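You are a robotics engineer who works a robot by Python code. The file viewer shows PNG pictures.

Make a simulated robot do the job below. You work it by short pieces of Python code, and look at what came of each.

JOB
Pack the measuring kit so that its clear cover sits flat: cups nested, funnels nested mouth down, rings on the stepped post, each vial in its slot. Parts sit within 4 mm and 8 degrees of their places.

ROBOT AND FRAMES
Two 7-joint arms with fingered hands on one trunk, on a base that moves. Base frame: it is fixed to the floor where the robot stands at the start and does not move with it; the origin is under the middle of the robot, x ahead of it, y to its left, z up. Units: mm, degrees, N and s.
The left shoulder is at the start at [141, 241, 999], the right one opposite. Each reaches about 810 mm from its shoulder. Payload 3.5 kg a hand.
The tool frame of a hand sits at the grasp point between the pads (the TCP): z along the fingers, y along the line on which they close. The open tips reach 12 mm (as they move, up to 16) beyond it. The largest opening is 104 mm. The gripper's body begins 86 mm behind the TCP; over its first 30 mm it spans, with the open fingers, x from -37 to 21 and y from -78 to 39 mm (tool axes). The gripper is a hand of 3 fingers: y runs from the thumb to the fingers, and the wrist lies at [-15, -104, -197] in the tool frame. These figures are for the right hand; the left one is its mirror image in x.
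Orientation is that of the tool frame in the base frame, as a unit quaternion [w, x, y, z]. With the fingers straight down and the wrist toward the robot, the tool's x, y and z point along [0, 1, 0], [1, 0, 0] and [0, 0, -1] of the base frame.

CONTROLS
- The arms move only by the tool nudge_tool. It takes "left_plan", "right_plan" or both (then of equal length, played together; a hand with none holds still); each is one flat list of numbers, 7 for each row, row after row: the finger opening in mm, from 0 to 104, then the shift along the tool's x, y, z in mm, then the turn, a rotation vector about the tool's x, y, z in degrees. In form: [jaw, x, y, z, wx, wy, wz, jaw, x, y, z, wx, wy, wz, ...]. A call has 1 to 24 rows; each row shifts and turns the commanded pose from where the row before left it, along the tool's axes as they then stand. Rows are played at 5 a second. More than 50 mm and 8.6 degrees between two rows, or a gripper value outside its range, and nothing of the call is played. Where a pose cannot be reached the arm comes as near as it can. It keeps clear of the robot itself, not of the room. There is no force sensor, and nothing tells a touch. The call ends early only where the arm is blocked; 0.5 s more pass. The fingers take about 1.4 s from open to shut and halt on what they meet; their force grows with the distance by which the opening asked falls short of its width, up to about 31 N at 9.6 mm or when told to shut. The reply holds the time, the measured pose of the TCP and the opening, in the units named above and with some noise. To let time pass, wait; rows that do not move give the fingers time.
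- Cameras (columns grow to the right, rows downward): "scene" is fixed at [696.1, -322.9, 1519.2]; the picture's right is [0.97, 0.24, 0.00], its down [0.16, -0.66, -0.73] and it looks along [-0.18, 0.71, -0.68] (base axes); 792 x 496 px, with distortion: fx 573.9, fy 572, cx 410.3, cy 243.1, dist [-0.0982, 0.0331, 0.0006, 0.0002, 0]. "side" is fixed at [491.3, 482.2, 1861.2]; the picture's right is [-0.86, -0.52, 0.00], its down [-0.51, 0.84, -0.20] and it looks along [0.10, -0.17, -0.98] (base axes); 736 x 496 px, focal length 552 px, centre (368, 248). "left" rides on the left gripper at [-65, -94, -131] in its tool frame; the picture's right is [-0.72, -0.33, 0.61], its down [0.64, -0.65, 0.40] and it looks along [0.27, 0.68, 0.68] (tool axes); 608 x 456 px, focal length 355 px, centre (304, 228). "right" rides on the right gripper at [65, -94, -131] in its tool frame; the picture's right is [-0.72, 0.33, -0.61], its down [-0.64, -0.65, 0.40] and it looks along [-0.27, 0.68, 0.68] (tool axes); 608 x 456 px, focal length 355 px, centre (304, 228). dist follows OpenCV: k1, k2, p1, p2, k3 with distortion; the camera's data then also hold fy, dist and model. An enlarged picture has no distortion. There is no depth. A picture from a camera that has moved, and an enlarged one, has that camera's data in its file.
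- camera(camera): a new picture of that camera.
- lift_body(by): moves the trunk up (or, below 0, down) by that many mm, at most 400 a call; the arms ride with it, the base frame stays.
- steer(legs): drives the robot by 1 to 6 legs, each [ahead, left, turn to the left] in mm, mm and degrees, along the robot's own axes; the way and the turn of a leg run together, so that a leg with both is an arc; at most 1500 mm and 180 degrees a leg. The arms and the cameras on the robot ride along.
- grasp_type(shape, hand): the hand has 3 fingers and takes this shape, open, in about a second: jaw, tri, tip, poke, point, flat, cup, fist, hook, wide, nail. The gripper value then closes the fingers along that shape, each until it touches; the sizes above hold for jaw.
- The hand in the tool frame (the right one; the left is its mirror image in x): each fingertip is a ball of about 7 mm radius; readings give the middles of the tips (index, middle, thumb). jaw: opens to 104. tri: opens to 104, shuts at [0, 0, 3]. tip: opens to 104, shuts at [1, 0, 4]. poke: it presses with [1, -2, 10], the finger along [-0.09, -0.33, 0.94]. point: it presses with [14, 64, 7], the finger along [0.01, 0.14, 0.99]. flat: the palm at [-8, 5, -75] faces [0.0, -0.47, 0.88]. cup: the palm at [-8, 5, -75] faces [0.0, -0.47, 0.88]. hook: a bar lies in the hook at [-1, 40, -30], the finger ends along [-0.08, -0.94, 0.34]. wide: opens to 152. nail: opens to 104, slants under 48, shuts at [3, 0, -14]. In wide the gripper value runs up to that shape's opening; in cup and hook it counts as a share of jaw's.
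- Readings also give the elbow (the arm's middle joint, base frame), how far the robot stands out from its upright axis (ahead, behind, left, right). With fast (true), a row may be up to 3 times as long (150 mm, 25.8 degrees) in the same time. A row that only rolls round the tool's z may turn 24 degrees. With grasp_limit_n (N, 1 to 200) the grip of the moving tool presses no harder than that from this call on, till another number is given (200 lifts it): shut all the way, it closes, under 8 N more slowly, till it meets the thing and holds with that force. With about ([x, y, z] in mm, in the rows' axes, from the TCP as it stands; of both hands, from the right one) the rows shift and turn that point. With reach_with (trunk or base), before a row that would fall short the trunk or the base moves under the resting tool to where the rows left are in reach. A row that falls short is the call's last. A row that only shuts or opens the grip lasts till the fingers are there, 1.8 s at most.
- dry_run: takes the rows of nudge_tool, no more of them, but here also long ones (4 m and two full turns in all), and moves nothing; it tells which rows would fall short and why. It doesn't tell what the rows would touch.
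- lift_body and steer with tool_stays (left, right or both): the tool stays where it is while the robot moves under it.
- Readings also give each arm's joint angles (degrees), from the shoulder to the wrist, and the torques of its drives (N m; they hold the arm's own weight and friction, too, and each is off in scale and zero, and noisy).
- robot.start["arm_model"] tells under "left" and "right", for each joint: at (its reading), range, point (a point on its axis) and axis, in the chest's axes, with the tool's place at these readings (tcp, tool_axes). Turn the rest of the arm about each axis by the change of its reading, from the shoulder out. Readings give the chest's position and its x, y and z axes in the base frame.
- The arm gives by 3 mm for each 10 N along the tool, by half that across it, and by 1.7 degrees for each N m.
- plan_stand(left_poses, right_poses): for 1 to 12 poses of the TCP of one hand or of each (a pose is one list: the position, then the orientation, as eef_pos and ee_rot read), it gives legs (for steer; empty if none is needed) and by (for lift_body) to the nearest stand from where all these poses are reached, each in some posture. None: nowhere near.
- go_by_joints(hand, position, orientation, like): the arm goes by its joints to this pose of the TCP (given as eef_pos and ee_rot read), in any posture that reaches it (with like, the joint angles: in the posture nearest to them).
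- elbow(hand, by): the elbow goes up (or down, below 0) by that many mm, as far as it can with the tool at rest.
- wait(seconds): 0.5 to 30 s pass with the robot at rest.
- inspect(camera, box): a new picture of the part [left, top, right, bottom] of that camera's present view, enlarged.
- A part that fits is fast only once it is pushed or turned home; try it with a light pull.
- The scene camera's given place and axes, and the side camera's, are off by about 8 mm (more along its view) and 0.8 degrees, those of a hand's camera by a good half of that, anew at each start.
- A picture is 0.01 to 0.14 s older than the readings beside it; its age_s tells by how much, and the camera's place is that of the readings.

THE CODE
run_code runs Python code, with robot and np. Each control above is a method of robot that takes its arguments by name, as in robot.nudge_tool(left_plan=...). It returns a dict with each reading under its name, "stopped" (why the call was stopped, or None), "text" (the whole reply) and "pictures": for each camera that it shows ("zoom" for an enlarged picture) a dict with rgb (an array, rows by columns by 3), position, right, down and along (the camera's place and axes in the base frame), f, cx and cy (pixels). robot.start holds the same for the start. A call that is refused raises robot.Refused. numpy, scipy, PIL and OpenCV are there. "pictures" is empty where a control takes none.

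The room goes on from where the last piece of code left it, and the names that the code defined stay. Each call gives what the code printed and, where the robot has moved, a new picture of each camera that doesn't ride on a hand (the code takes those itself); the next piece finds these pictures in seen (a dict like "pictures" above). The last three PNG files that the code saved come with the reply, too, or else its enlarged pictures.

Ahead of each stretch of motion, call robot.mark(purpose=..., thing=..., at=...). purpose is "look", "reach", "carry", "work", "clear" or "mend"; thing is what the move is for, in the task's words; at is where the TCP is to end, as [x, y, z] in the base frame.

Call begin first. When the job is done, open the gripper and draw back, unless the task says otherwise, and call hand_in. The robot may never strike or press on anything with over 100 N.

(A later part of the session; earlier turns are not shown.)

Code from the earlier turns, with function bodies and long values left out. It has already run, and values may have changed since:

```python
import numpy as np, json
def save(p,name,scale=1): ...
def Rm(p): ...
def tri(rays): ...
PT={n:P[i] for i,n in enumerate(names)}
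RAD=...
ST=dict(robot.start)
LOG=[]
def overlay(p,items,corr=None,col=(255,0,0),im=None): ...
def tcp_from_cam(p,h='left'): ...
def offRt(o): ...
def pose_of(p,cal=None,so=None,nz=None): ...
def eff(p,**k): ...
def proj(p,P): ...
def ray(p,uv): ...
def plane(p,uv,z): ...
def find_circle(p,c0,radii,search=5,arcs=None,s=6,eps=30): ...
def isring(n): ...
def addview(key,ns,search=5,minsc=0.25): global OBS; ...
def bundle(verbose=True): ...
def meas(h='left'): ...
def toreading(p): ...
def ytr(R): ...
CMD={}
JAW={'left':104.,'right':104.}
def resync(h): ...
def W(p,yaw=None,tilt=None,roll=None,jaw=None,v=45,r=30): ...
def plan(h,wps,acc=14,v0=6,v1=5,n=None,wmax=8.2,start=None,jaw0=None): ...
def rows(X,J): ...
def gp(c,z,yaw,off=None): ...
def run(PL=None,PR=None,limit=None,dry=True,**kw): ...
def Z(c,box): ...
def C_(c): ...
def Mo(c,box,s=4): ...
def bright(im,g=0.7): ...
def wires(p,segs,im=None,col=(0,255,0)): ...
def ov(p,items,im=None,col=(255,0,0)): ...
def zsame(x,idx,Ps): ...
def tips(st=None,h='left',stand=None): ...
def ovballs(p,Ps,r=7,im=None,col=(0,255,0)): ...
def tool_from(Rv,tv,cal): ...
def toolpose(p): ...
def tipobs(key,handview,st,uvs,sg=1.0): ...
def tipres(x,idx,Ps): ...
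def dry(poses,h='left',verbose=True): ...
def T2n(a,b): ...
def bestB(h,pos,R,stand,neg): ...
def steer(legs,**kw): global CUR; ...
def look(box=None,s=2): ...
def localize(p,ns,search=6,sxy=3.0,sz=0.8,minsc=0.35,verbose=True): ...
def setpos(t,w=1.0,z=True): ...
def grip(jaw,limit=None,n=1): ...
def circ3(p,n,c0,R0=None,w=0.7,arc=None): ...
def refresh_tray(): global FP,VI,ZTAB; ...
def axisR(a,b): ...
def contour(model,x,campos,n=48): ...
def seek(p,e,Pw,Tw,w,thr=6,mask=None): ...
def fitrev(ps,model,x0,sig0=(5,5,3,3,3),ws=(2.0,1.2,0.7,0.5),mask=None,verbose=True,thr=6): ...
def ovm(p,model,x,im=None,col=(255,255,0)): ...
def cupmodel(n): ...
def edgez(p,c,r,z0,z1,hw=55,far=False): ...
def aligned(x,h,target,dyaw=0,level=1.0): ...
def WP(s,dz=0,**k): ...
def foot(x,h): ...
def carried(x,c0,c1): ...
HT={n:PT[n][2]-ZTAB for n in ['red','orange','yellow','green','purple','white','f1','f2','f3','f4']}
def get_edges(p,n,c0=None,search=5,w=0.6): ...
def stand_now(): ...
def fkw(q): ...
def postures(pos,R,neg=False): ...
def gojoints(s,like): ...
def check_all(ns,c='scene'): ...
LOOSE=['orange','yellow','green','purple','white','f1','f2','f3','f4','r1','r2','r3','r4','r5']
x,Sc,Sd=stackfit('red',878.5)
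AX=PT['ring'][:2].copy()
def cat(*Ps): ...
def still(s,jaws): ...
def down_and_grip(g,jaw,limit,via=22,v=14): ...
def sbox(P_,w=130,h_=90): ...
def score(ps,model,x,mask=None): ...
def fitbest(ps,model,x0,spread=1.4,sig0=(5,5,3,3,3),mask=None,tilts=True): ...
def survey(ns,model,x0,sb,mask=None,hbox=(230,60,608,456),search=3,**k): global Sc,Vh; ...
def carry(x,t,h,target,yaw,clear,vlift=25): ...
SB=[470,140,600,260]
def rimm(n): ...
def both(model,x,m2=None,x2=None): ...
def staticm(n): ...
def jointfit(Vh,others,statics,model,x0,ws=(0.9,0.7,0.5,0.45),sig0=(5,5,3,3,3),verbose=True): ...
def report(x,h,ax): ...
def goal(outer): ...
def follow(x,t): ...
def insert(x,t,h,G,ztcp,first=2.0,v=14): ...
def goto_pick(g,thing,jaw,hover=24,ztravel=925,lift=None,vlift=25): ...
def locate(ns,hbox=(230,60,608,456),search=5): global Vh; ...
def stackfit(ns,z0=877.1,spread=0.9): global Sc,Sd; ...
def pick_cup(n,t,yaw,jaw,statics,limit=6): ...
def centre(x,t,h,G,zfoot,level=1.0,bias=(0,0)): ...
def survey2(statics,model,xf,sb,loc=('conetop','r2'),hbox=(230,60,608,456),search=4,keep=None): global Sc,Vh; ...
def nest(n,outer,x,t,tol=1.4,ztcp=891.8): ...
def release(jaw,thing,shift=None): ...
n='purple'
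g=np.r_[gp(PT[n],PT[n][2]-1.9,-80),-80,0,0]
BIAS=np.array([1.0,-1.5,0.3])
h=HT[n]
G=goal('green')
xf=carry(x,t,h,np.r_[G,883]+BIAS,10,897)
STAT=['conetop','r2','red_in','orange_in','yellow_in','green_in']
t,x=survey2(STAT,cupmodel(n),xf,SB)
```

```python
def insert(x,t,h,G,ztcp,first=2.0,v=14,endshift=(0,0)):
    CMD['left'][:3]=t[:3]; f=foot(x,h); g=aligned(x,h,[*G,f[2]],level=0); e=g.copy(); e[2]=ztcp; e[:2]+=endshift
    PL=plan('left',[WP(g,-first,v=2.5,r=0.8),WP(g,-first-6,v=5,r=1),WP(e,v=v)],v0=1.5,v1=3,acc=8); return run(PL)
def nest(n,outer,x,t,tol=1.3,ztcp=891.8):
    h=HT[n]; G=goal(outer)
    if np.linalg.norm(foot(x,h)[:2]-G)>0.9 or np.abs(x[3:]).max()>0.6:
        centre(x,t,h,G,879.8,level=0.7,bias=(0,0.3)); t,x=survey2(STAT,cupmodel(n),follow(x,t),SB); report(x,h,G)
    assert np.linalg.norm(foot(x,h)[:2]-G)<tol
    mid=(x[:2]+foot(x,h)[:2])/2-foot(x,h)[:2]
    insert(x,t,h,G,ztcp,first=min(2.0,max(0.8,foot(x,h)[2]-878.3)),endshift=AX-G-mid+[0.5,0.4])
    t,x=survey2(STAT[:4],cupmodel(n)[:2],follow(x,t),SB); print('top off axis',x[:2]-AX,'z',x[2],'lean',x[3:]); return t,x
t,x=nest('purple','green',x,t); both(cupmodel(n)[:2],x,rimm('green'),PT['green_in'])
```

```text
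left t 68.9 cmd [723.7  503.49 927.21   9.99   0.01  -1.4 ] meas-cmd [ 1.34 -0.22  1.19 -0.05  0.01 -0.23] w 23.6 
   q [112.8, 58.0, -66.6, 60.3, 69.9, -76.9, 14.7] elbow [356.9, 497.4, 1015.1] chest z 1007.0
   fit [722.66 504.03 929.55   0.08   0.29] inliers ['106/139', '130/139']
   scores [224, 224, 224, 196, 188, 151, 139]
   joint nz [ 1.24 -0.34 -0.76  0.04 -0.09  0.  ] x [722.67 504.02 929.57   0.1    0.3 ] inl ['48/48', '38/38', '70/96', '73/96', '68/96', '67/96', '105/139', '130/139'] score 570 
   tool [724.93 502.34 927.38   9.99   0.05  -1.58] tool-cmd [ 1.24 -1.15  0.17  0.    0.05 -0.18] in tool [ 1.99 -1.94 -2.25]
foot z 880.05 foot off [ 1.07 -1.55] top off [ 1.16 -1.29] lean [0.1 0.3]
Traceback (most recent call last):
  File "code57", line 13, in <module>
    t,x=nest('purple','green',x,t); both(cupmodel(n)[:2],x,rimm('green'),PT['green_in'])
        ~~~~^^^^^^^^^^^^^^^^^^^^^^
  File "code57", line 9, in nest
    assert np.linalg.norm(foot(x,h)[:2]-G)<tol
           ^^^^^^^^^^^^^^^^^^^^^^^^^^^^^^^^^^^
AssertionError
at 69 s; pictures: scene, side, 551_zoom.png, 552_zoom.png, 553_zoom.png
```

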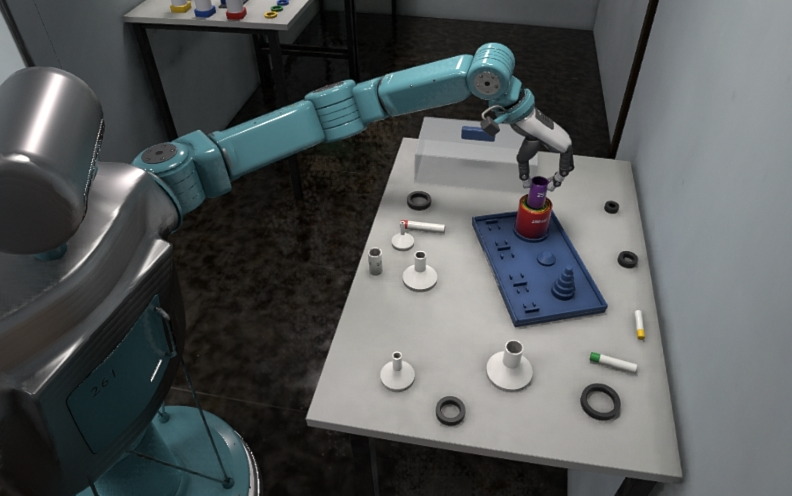

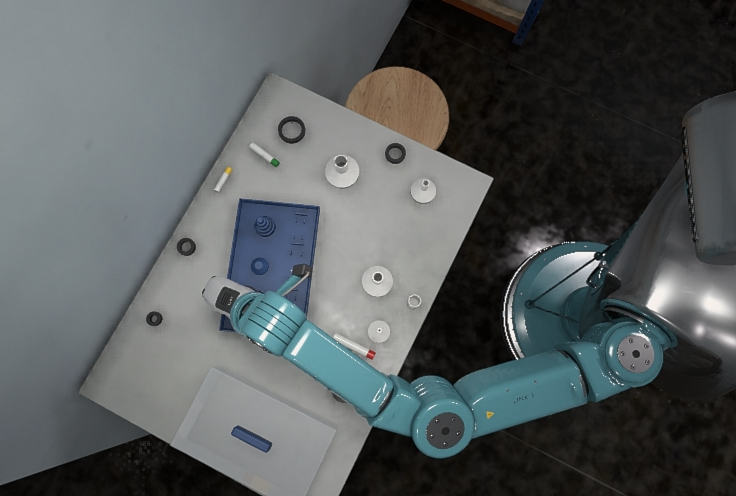

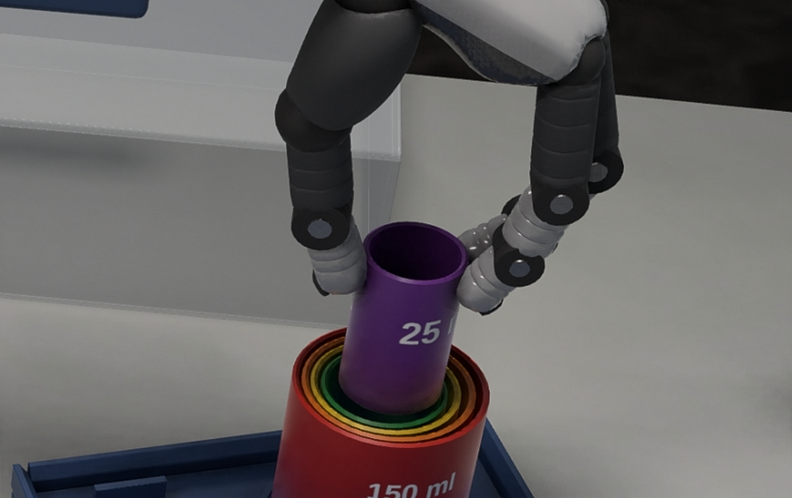

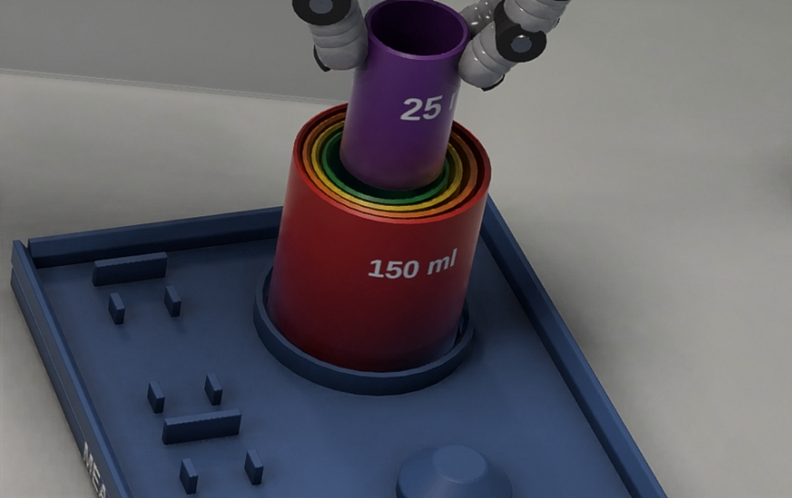

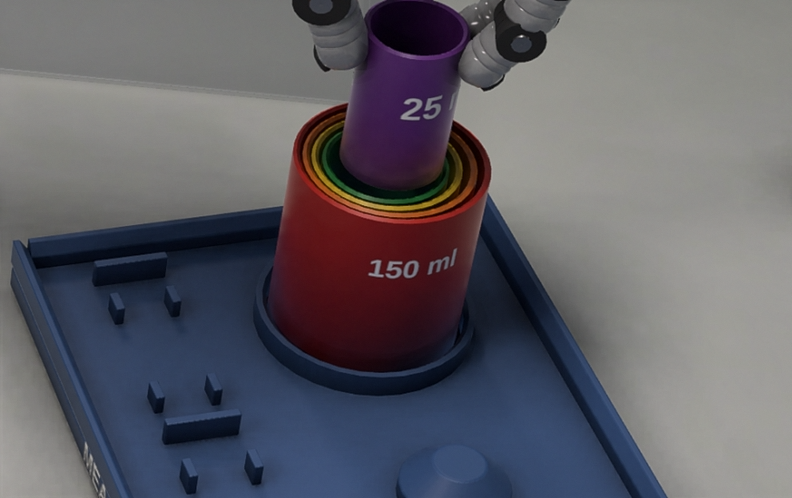

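```python
def insert(x,t,h,G,ztcp,first=2.0,v=14,endshift=(0,0),slow=False):
    CMD['left'][:3]=t[:3]; f=foot(x,h); g=aligned(x,h,[*G,f[2]],level=0); e=g.copy(); e[2]=ztcp; e[:2]+=endshift
    g1=g.copy(); g1[2]-=first*0.5; A=(np.array([CMD['left'],g1]),[JAW['left']])
    PL=plan('left',[WP(g,-first-6,v=3.5,r=1),WP(e,v=v)],v0=1.2,v1=3,acc=5,start=g1); return run(cat(A,PL))
insert(x,t,h,G,891.8,first=1.6,endshift=AX-G+[0.5,0.4])
t,x=survey2(STAT[:4],cupmodel(n)[:2],follow(x,t),SB); print('top off axis',x[:2]-AX,'z',x[2],'lean',x[3:]); both(cupmodel(n)[:2],x,rimm('green'),PT['green_in'])
```

```text
left t 70.7 cmd [726.43 503.86 891.8    9.99   0.01  -1.4 ] meas-cmd [ 0.1  -2.79 -0.1  -0.13  0.17 -0.25] w 17.6 
   q [107.6, 59.7, -66.3, 63.3, 69.8, -72.7, 16.8] elbow [353.3, 504.2, 1003.1] chest z 1007.2
   fit [725.02 500.87 896.08  -0.62  -0.73] inliers ['50/96', '46/96']
   scores [86, 86, 84, 81, 79, 79, 68]
   joint nz [-1.34 -1.35 -0.3   0.12 -0.04 -0.03] x [724.98 500.27 896.89   1.5   -0.61] inl ['47/48', '37/38', '44/96', '67/96', '52/96', '47/96'] score 266 
   tool [726.14 499.31 893.23   9.84   0.12  -1.42] tool-cmd [-0.29 -4.55  1.43 -0.15  0.11 -0.02] in tool [ 1.05 -0.97 -3.69]
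top off axis [ 1.75 -6.27] z 896.8880592846301 lean [ 1.5  -0.61]
at 71 s; pictures: scene, side, a.png, b.png
```

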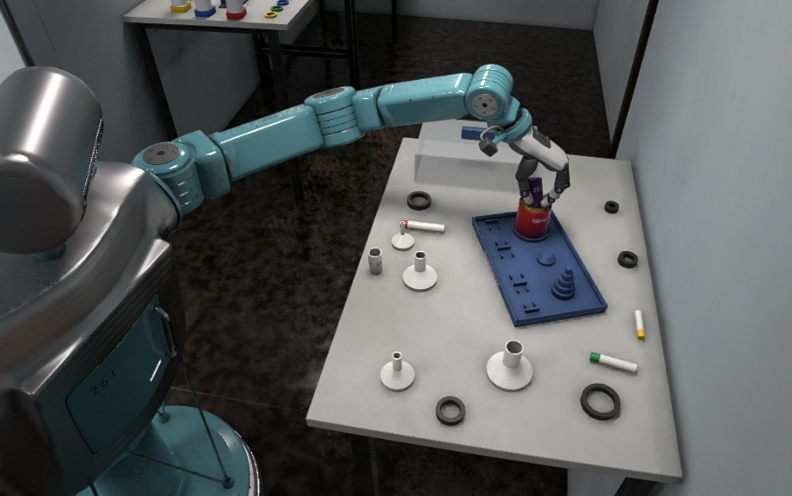

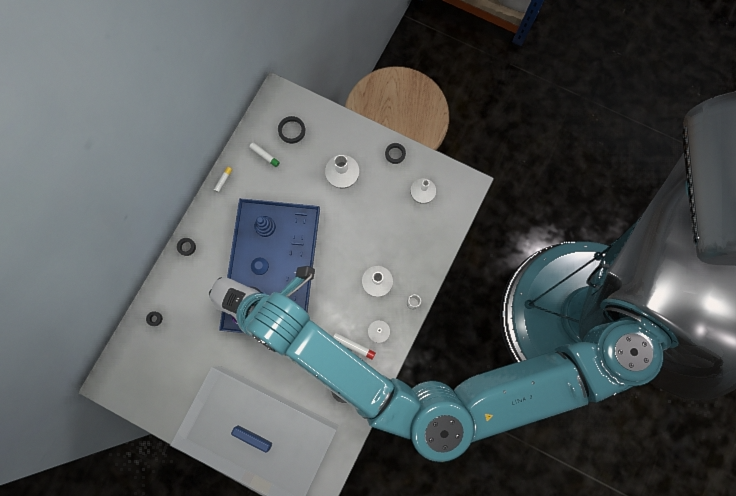

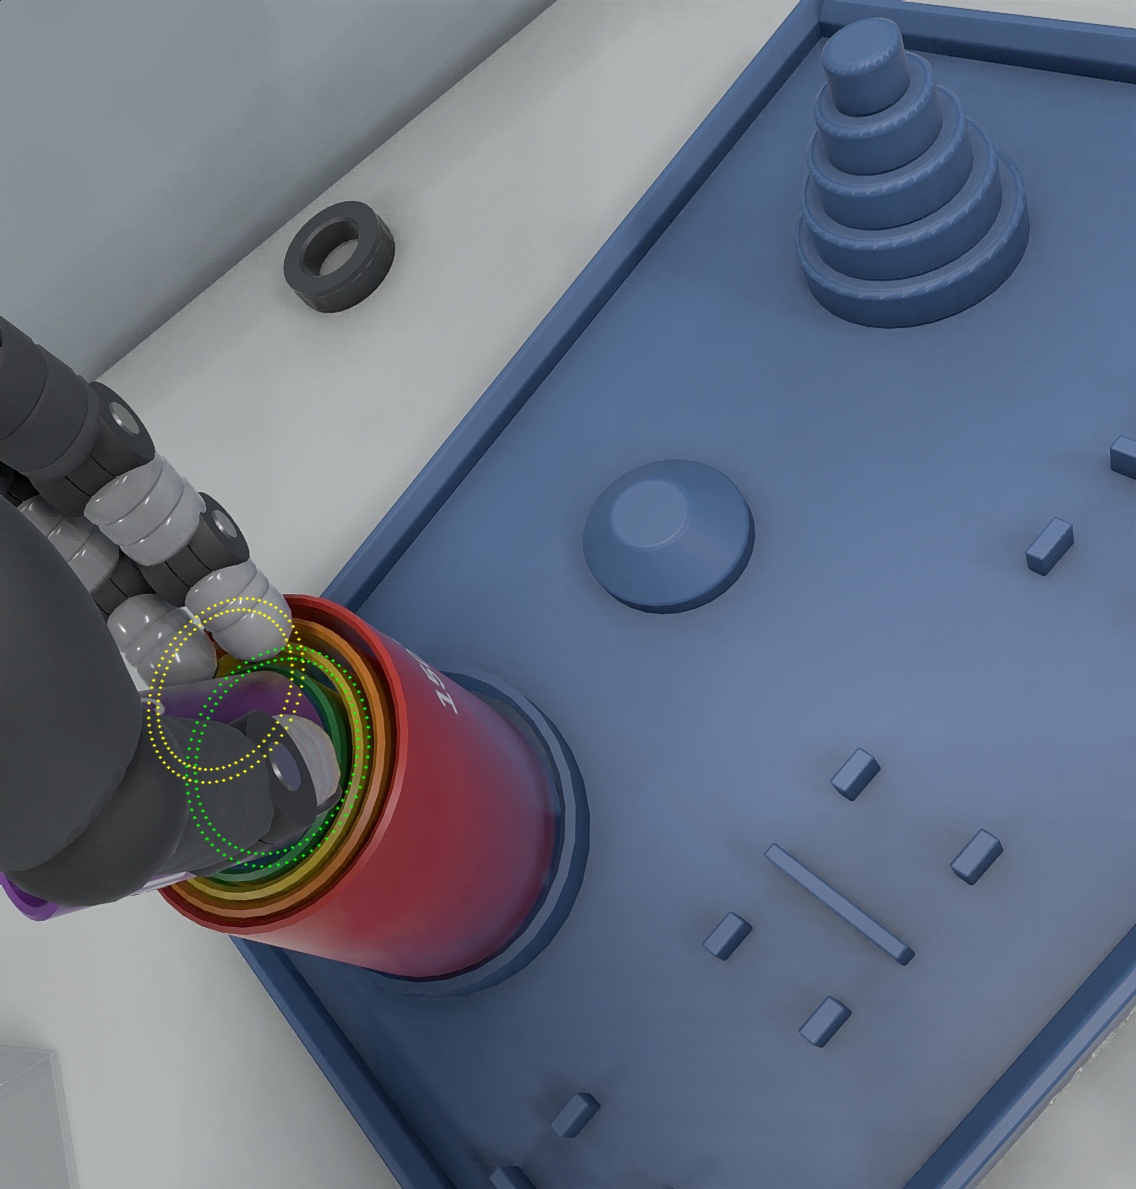

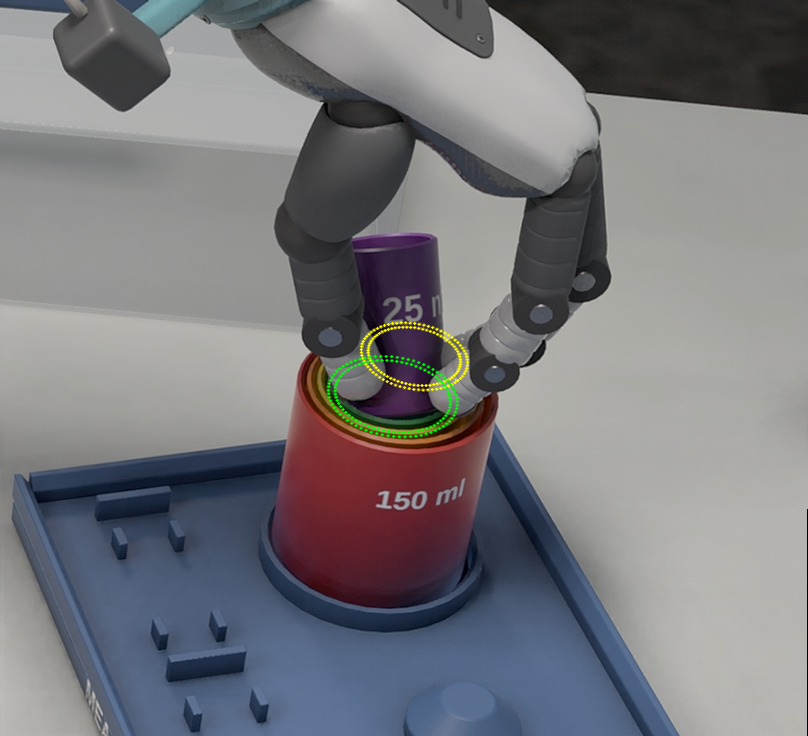

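```python
print(ST['left_fingertips'],ST['left_joint torques'],LOG[-2]['left_joint torques'])
Vh2=Mo('left',[130,200,430,456],4); Vh2['nz']=Vh['nz']
Sd=Mo('side',[200,260,323,343],6)
Rr=C_('right')
save(bright(Vh2['rgb']),'a.png'); save(bright(Sd['rgb']),'b.png',1.3)
save(bright(Sc['rgb'])[180:480,250:560],'c.png',3.5)
```

```text
[[-6.3, 11.5, 2.8], [11.7, 16.4, 3.3], [-1.3, -15.6, 2.0]] [9.91, 1.07, 4.18, 0.35, -0.39, 0.18, -0.06] [10.9, 0.24, 5.25, 1.4, -0.16, 0.57, 0.07]
at 71 s; pictures: a.png, b.png, c.png
```

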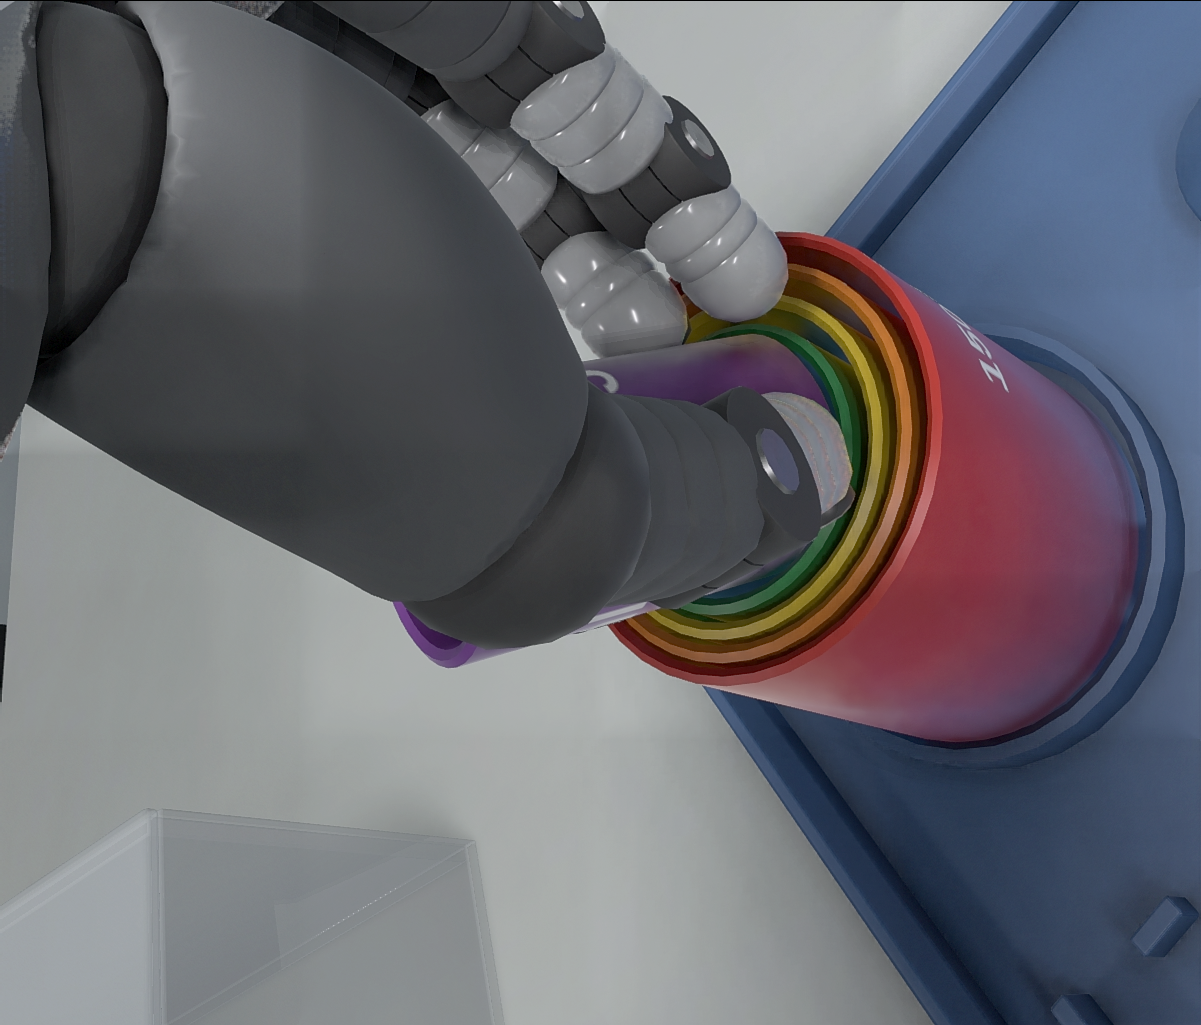

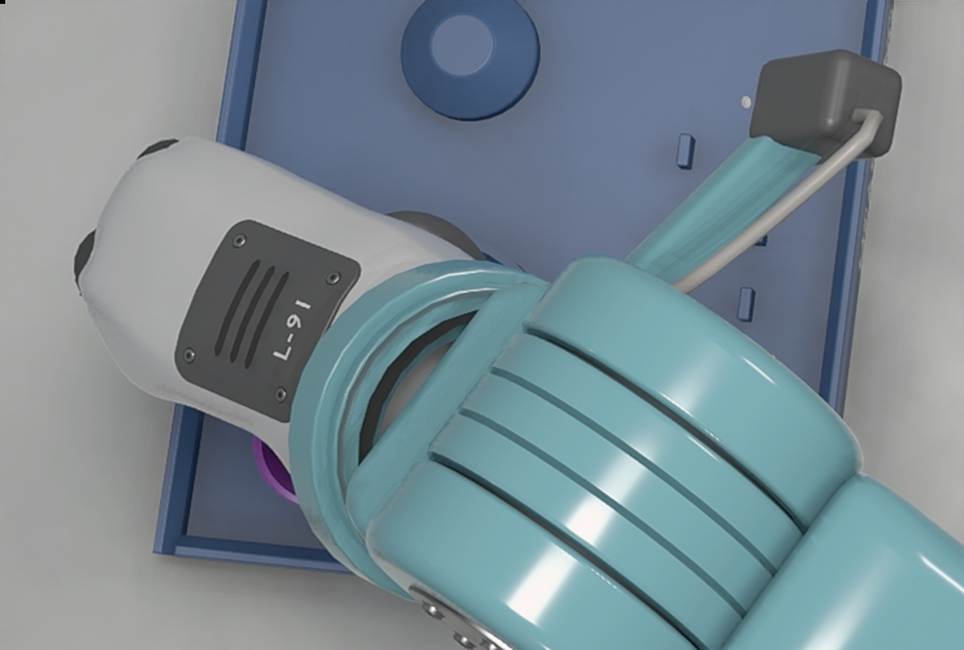

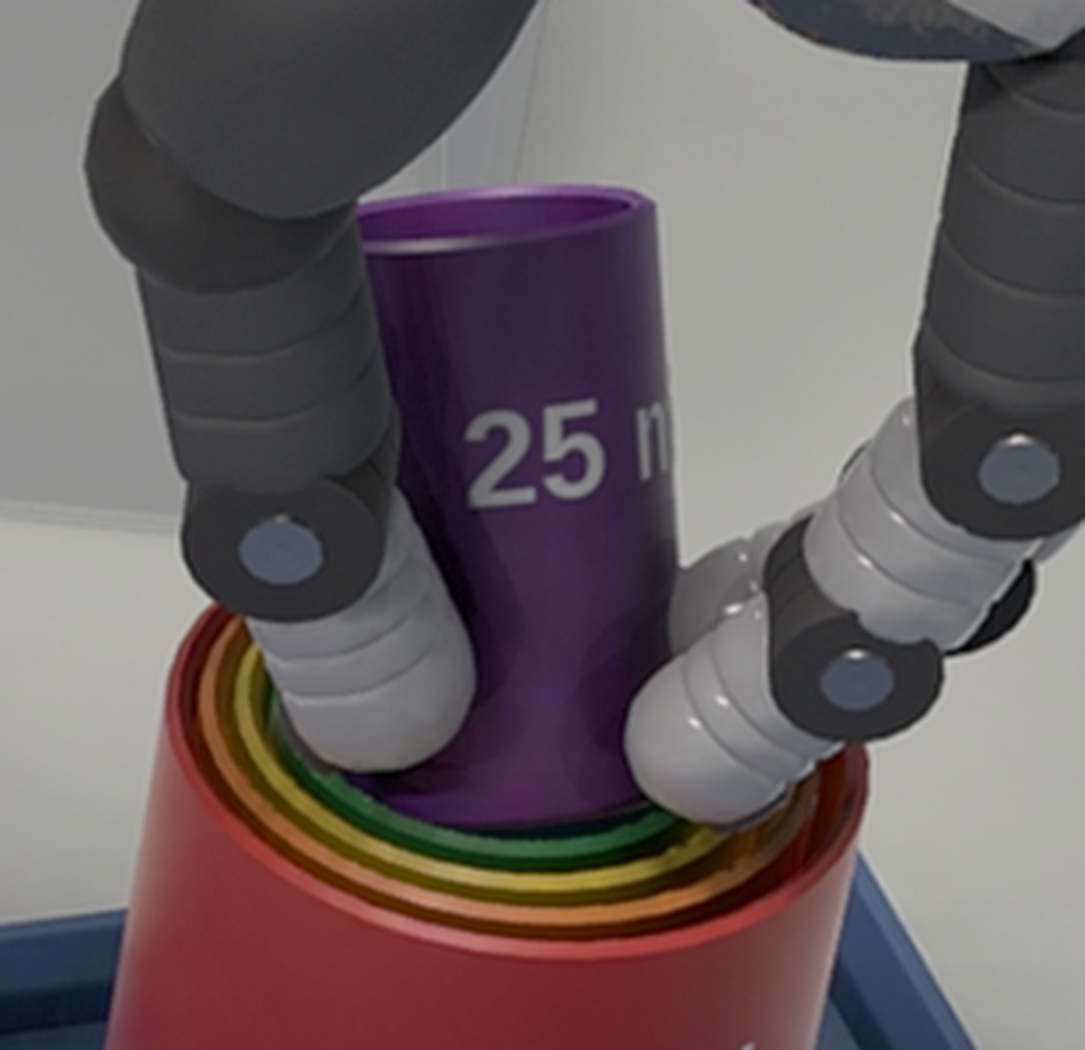

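```python
top=tri([ray(Sc,(392.9,242.3)),ray(Sd,(245,344))]); print(top)
best_=[]
pm=[('c',0,RAD[n][0],'all'),('c',0,RAD[n][1],'all'),('c',-h+0.3,RAD[n][1],'near'),('l',0,RAD[n][1],-h,RAD[n][1])]
def purp(p,u):
    a=p['rgb'][max(0,int(u[1])-7):int(u[1])+8,max(0,int(u[0])-7):int(u[0])+8].reshape(-1,3).astype(float)
    return (((a[:,2]>1.35*a[:,1]+4)&(a[:,0]>1.15*a[:,1]+2)).mean())>0.08
for a_ in(-20,-14,-8):
    for b_ in(22,28,34):
        xx=fitrev([Vh2,Sc,Sd],pm,np.r_[top,a_,b_],sig0=(5,5,5,10,10),ws=(3,2,1.2,0.7,0.5),mask=purp,verbose=False,thr=4); best_.append((score([Vh2,Sc,Sd],pm,xx,purp),xx))
best_.sort(key=lambda a:-a[0]); 
for s_,xx in best_[:4]: print(round(s_),xx,foot(xx,h))
xp=best_[0][1]
save(ovm(Vh2,pm,xp),'a.png'); save(ovm(Sc,pm,xp)[180:480,250:560],'b.png',3)
for k in ['red','orange','yellow','green']:
    xx=fitbest([Vh2,Sc],[('c',0,RAD[k][0],(0,100)),('c',0,RAD[k][1],(0,100))],np.r_[PT[k+'_in'],0,0],sig0=(3,3,1,1,1)); print(k,xx[:2]-AX,xx[2:])
tp,Rt=toolpose(Vh2); T=np.array(ST['left_fingertips'])@Rt.T+tp; axp=axisR(*xp[3:])[:,2]; f=foot(xp,h)
print(tp,ytr(Rt)); 
for P_ in T: print(P_,'along',(P_-f)@axp,'radial',np.linalg.norm(np.cross(P_-f,axp)),axisR(*xp[3:]).T@(P_-f))
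```

```text
[712.67 529.77 914.81]
105 [711.1  529.5  914.82 -12.85  29.09] [722.11 506.02 872.62]
100 [711.13 529.23 914.91 -13.38  26.81] [722.59 507.5  871.9 ]
100 [711.2  529.34 914.65 -12.84  27.04] [722.2  507.38 871.64]
99 [711.22 529.35 914.63 -12.62  27.12] [722.04 507.32 871.62]
   fit [722.42 508.14 877.51  -0.04  -0.06] inliers ['52/52', '48/52']
   scores [93, 76, 71, 58, 57, 52, 50]
red [-0.81  1.59] [877.51  -0.04  -0.06]
   fit [720.93 505.8  877.65   0.76   1.2 ] inliers ['40/52', '39/52']
   scores [71, 67, 67, 64, 63, 63, 61]
orange [-2.29 -0.74] [877.65   0.76   1.2 ]
   fit [721.54 505.55 876.94  -0.51   0.5 ] inliers ['46/52', '35/52']
   scores [70, 67, 67, 66, 66, 62, 58]
yellow [-1.69 -1.  ] [876.94  -0.51   0.5 ]
   fit [720.82 504.84 878.38   0.04  -0.45] inliers ['38/52', '39/52']
   scores [71, 70, 69, 66, 66, 65, 64]
green [-2.41 -1.71] [878.38   0.04  -0.45]
[726.14 499.31 893.23] [ 9.84  0.12 -1.42]
[738.57 495.   890.61] along 6.437848303138292 radial 25.963458641950638 [ 18.35 -18.37   6.44]
[740.32 513.56 889.67] along 14.046182771457978 radial 21.949922077168107 [21.88 -1.7  14.05]
[711.01 495.32 891.22] along 13.24288586351694 radial 20.213215383274118 [ -8.37 -18.4   13.24]
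at 71 s; pictures: a.png, b.png
```

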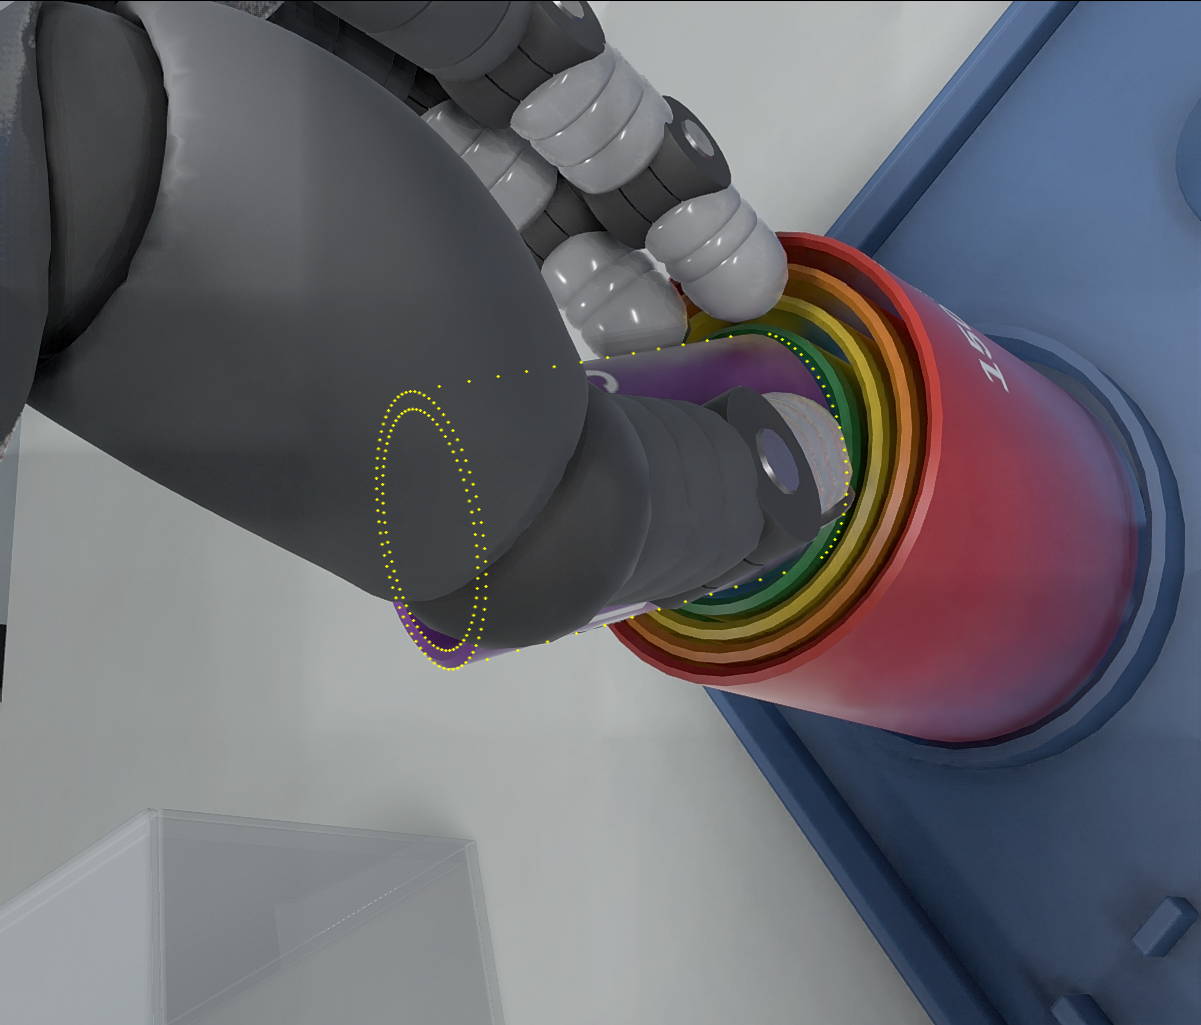

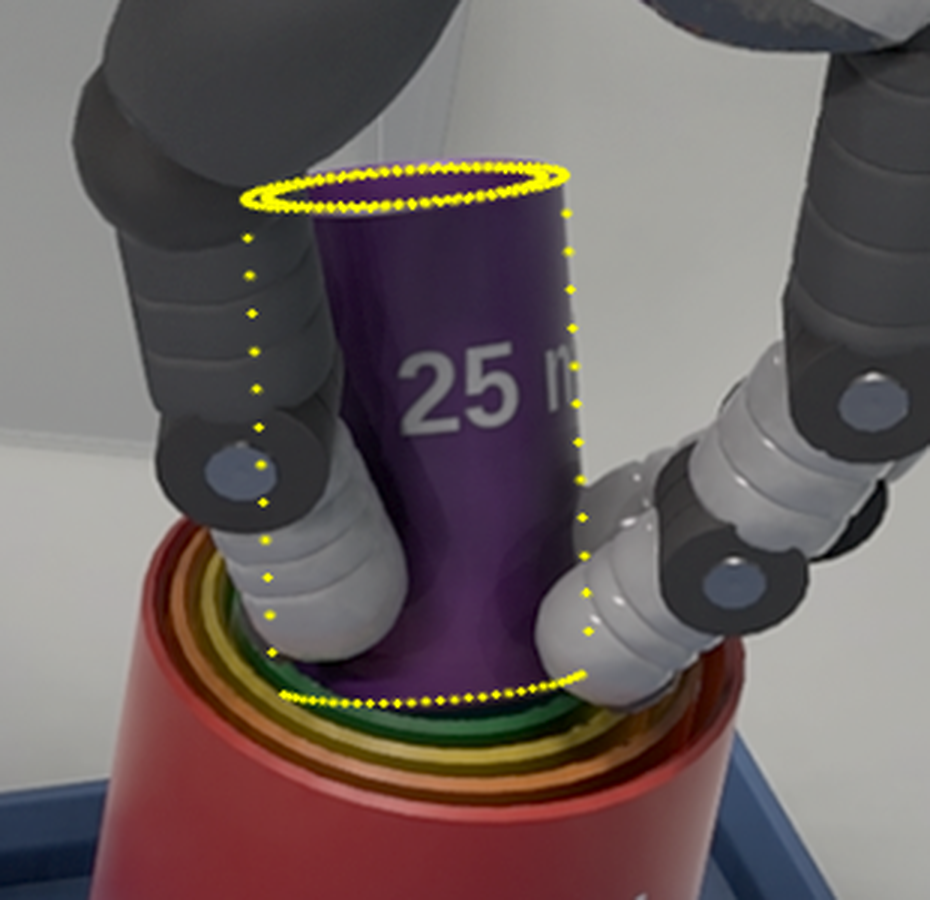

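```python
robot.mark(purpose='mend',thing='purple cup caught on the rim',at=list(toreading(CMD['left'][:3])))
grip(27); print(ST['left_fingertips'],ST['left_joint torques'])
def peek():
    global Vh2,Sc,Sd
    Vh2=Mo('left',[150,200,450,456],3); Sc=Mo('scene',[470,150,602,233],6); Sd=Mo('side',[200,260,323,343],6)
    save(bright(Vh2['rgb']),'a.png'); save(bright(Sc['rgb'])[100:480,200:600],'b.png',2.5); save(bright(Sd['rgb']),'c.png')
peek()
```

```text
left t 72.1 cmd [726.43 503.86 891.8    9.99   0.01  -1.4 ] meas-cmd [-0.2  -2.89 -0.9   0.11  0.02 -0.07] w 24.0 
   q [107.4, 59.8, -66.4, 63.4, 69.8, -72.7, 16.9] elbow [351.2, 502.5, 1005.1] chest z 1007.2
[[-5.9, 20.6, 3.7], [10.3, 20.0, 3.6], [0.7, -20.9, 2.8]] [11.51, 0.49, 5.3, 1.12, -0.15, 0.63, 0.03]
at 72 s; pictures: scene, side, a.png, b.png, c.png
```

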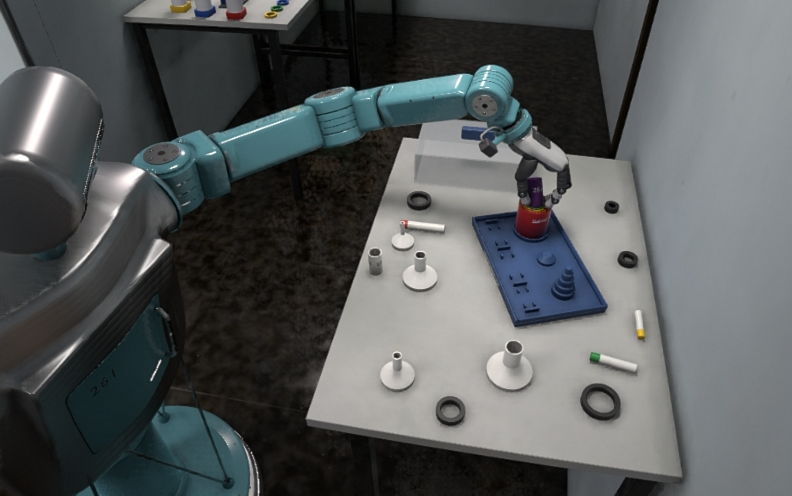

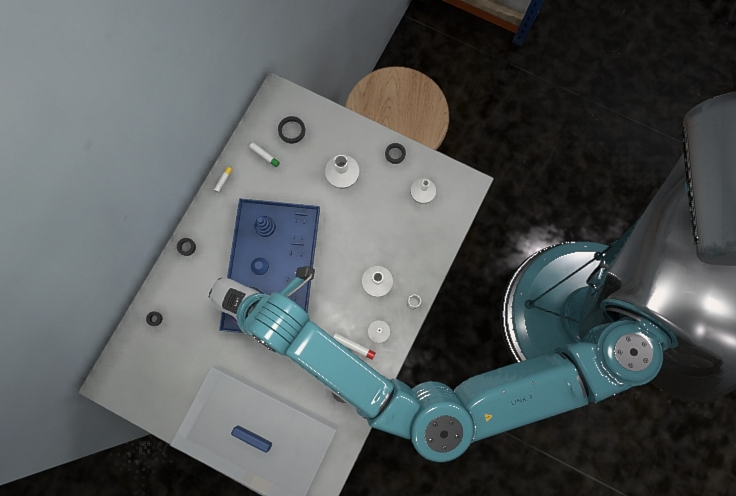

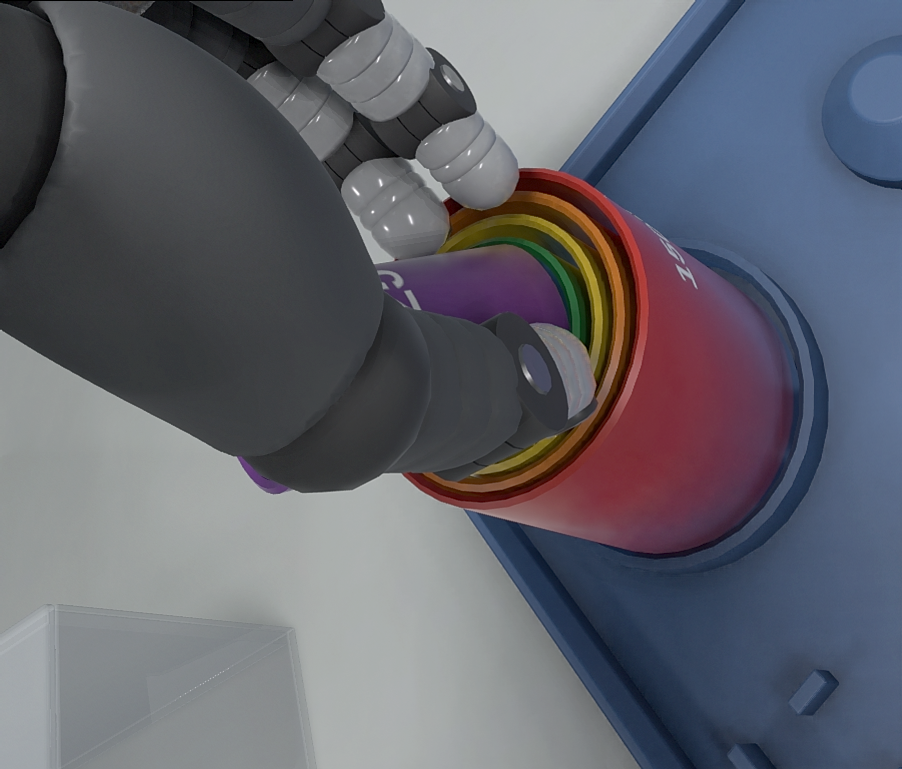

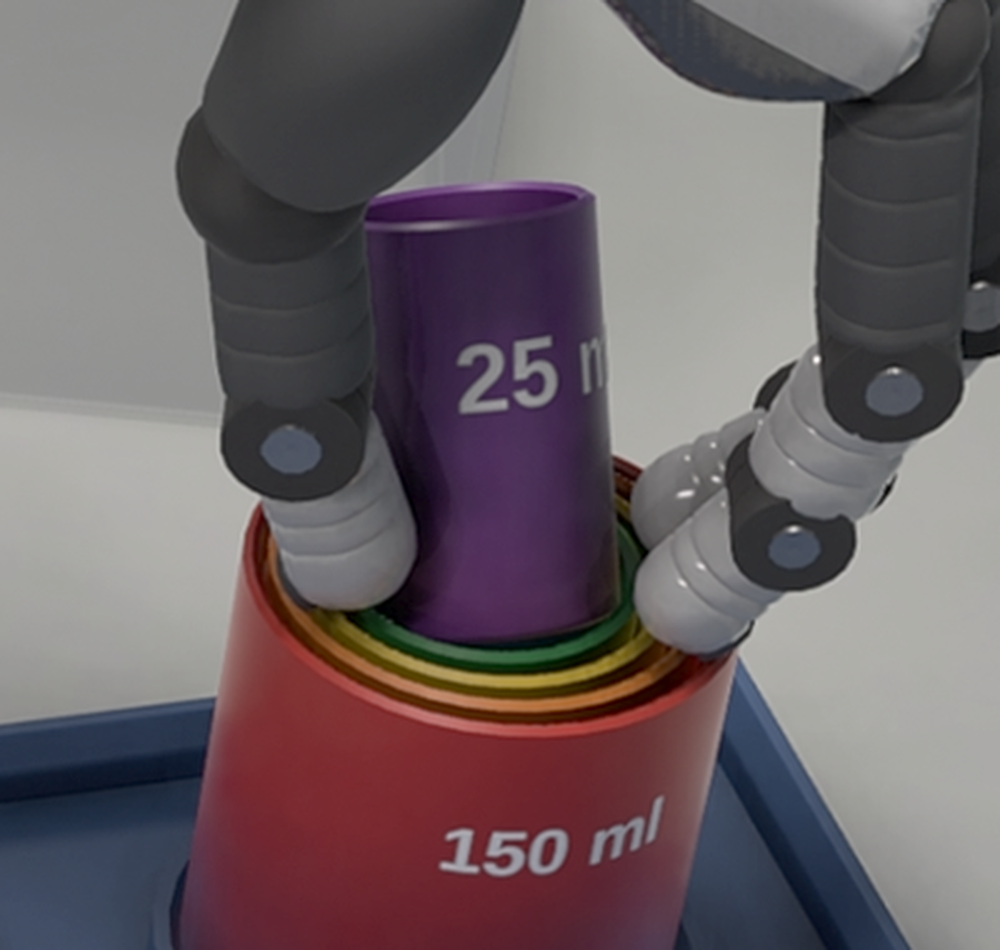

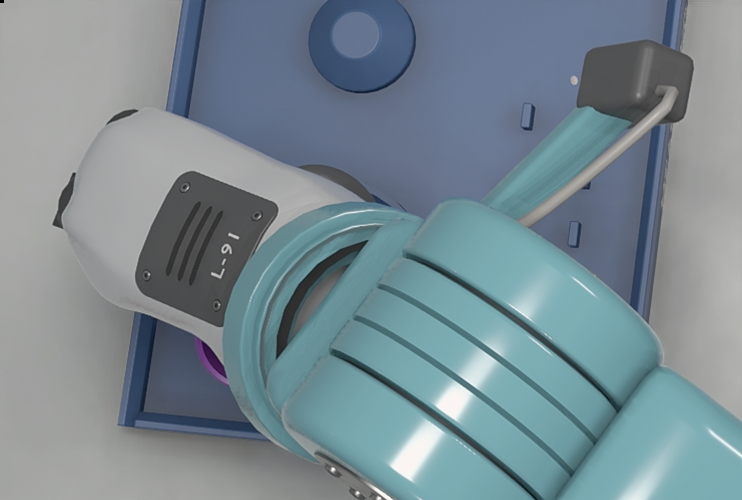

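```python
Vh=Mo('left',[230,60,608,456],3); localize(Vh,['conetop','r2'],search=4); t,_,_=jointfit(Vh,[],['conetop','r2','ring'],None,np.zeros(5)); Vh2['nz']=Vh['nz']
best_=[]
for a_ in(-16,-12,-8):
    for b_ in(22,26,30):
        xx=fitrev([Vh2,Sc,Sd],pm,np.r_[xp[:3],a_,b_],sig0=(5,5,5,10,10),ws=(2,1.2,0.7,0.5),mask=purp,verbose=False,thr=4); best_.append((score([Vh2,Sc,Sd],pm,xx,purp),xx))
best_.sort(key=lambda a:-a[0])
for s_,xx in best_[:4]: print(round(s_),xx,foot(xx,h))
xp=best_[0][1]; im=ovm(Sc,pm,xp); im2=ovm(Vh2,pm,xp); XC={}
for k in ['red','orange','yellow','green']:
    m_=[('c',0,RAD[k][0],(0,120)),('c',0,RAD[k][1],(0,120))]
    xx=fitbest([Vh2,Sc],m_,np.r_[PT[k+'_in'],0,0],sig0=(3,3,2,3,3)); print(k,xx[:2]-AX,xx[2:]); XC[k]=xx
    im=ovm(Sc,m_,xx,im,(0,255,255)); im2=ovm(Vh2,m_,xx,im2,(0,255,255))
save(im[150:420,270:530],'b.png',4); save(im2[130:560,200:700],'a.png',2.2)
```

```text
conetop [0.  1.2] 0.8   r2 [-0.5  1. ] 0.79
   nz [-0.37 -1.18  0.53 -0.01  0.02  0.01] cost 2.4 tool [725.94 499.83 891.41   9.93   0.03  -1.52] tool-cmd [-0.49 -4.03 -0.39 -0.06  0.03 -0.13]
   joint nz [-0.38 -1.27  0.34 -0.03  0.05 -0.02] x [0. 0. 0. 0. 0.] inl ['48/48', '38/38', '72/96'] score 139 
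   tool [725.99 499.82 891.3    9.92   0.06  -1.49] tool-cmd [-0.43 -4.04 -0.5  -0.06  0.06 -0.09] in tool [-344.   -802.27  899.63]
110 [711.3  528.96 914.82 -12.79  29.11] [722.26 505.46 872.63]
108 [711.19 529.01 914.74 -13.45  29.08] [722.71 505.6  872.65]
105 [711.24 528.61 915.11 -12.43  25.47] [721.9  507.82 871.45]
103 [711.51 528.89 914.96 -10.3   27.75] [720.37 506.2  871.84]
   fit [722.48 507.69 877.08  -0.1    0.07] inliers ['59/64', '48/64']
   scores [88, 83, 78, 75, 74, 71, 65]
red [-0.75  1.15] [877.08  -0.1    0.07]
   fit [722.12 507.54 877.53  -1.06   1.02] inliers ['41/64', '51/64']
   scores [85, 84, 76, 75, 74, 71, 71]
orange [-1.11  0.99] [877.53  -1.06   1.02]
   fit [721.97 507.17 876.3   -1.74   1.88] inliers ['44/64', '44/64']
   scores [78, 76, 76, 75, 74, 74, 67]
yellow [-1.26  0.62] [876.3   -1.74   1.88]
   fit [722.35 504.79 876.89  -1.02   2.75] inliers ['36/64', '46/64']
   scores [72, 69, 68, 68, 67, 67, 63]
green [-0.88 -1.75] [876.89  -1.02   2.75]
at 72 s; pictures: b.png, a.png
```

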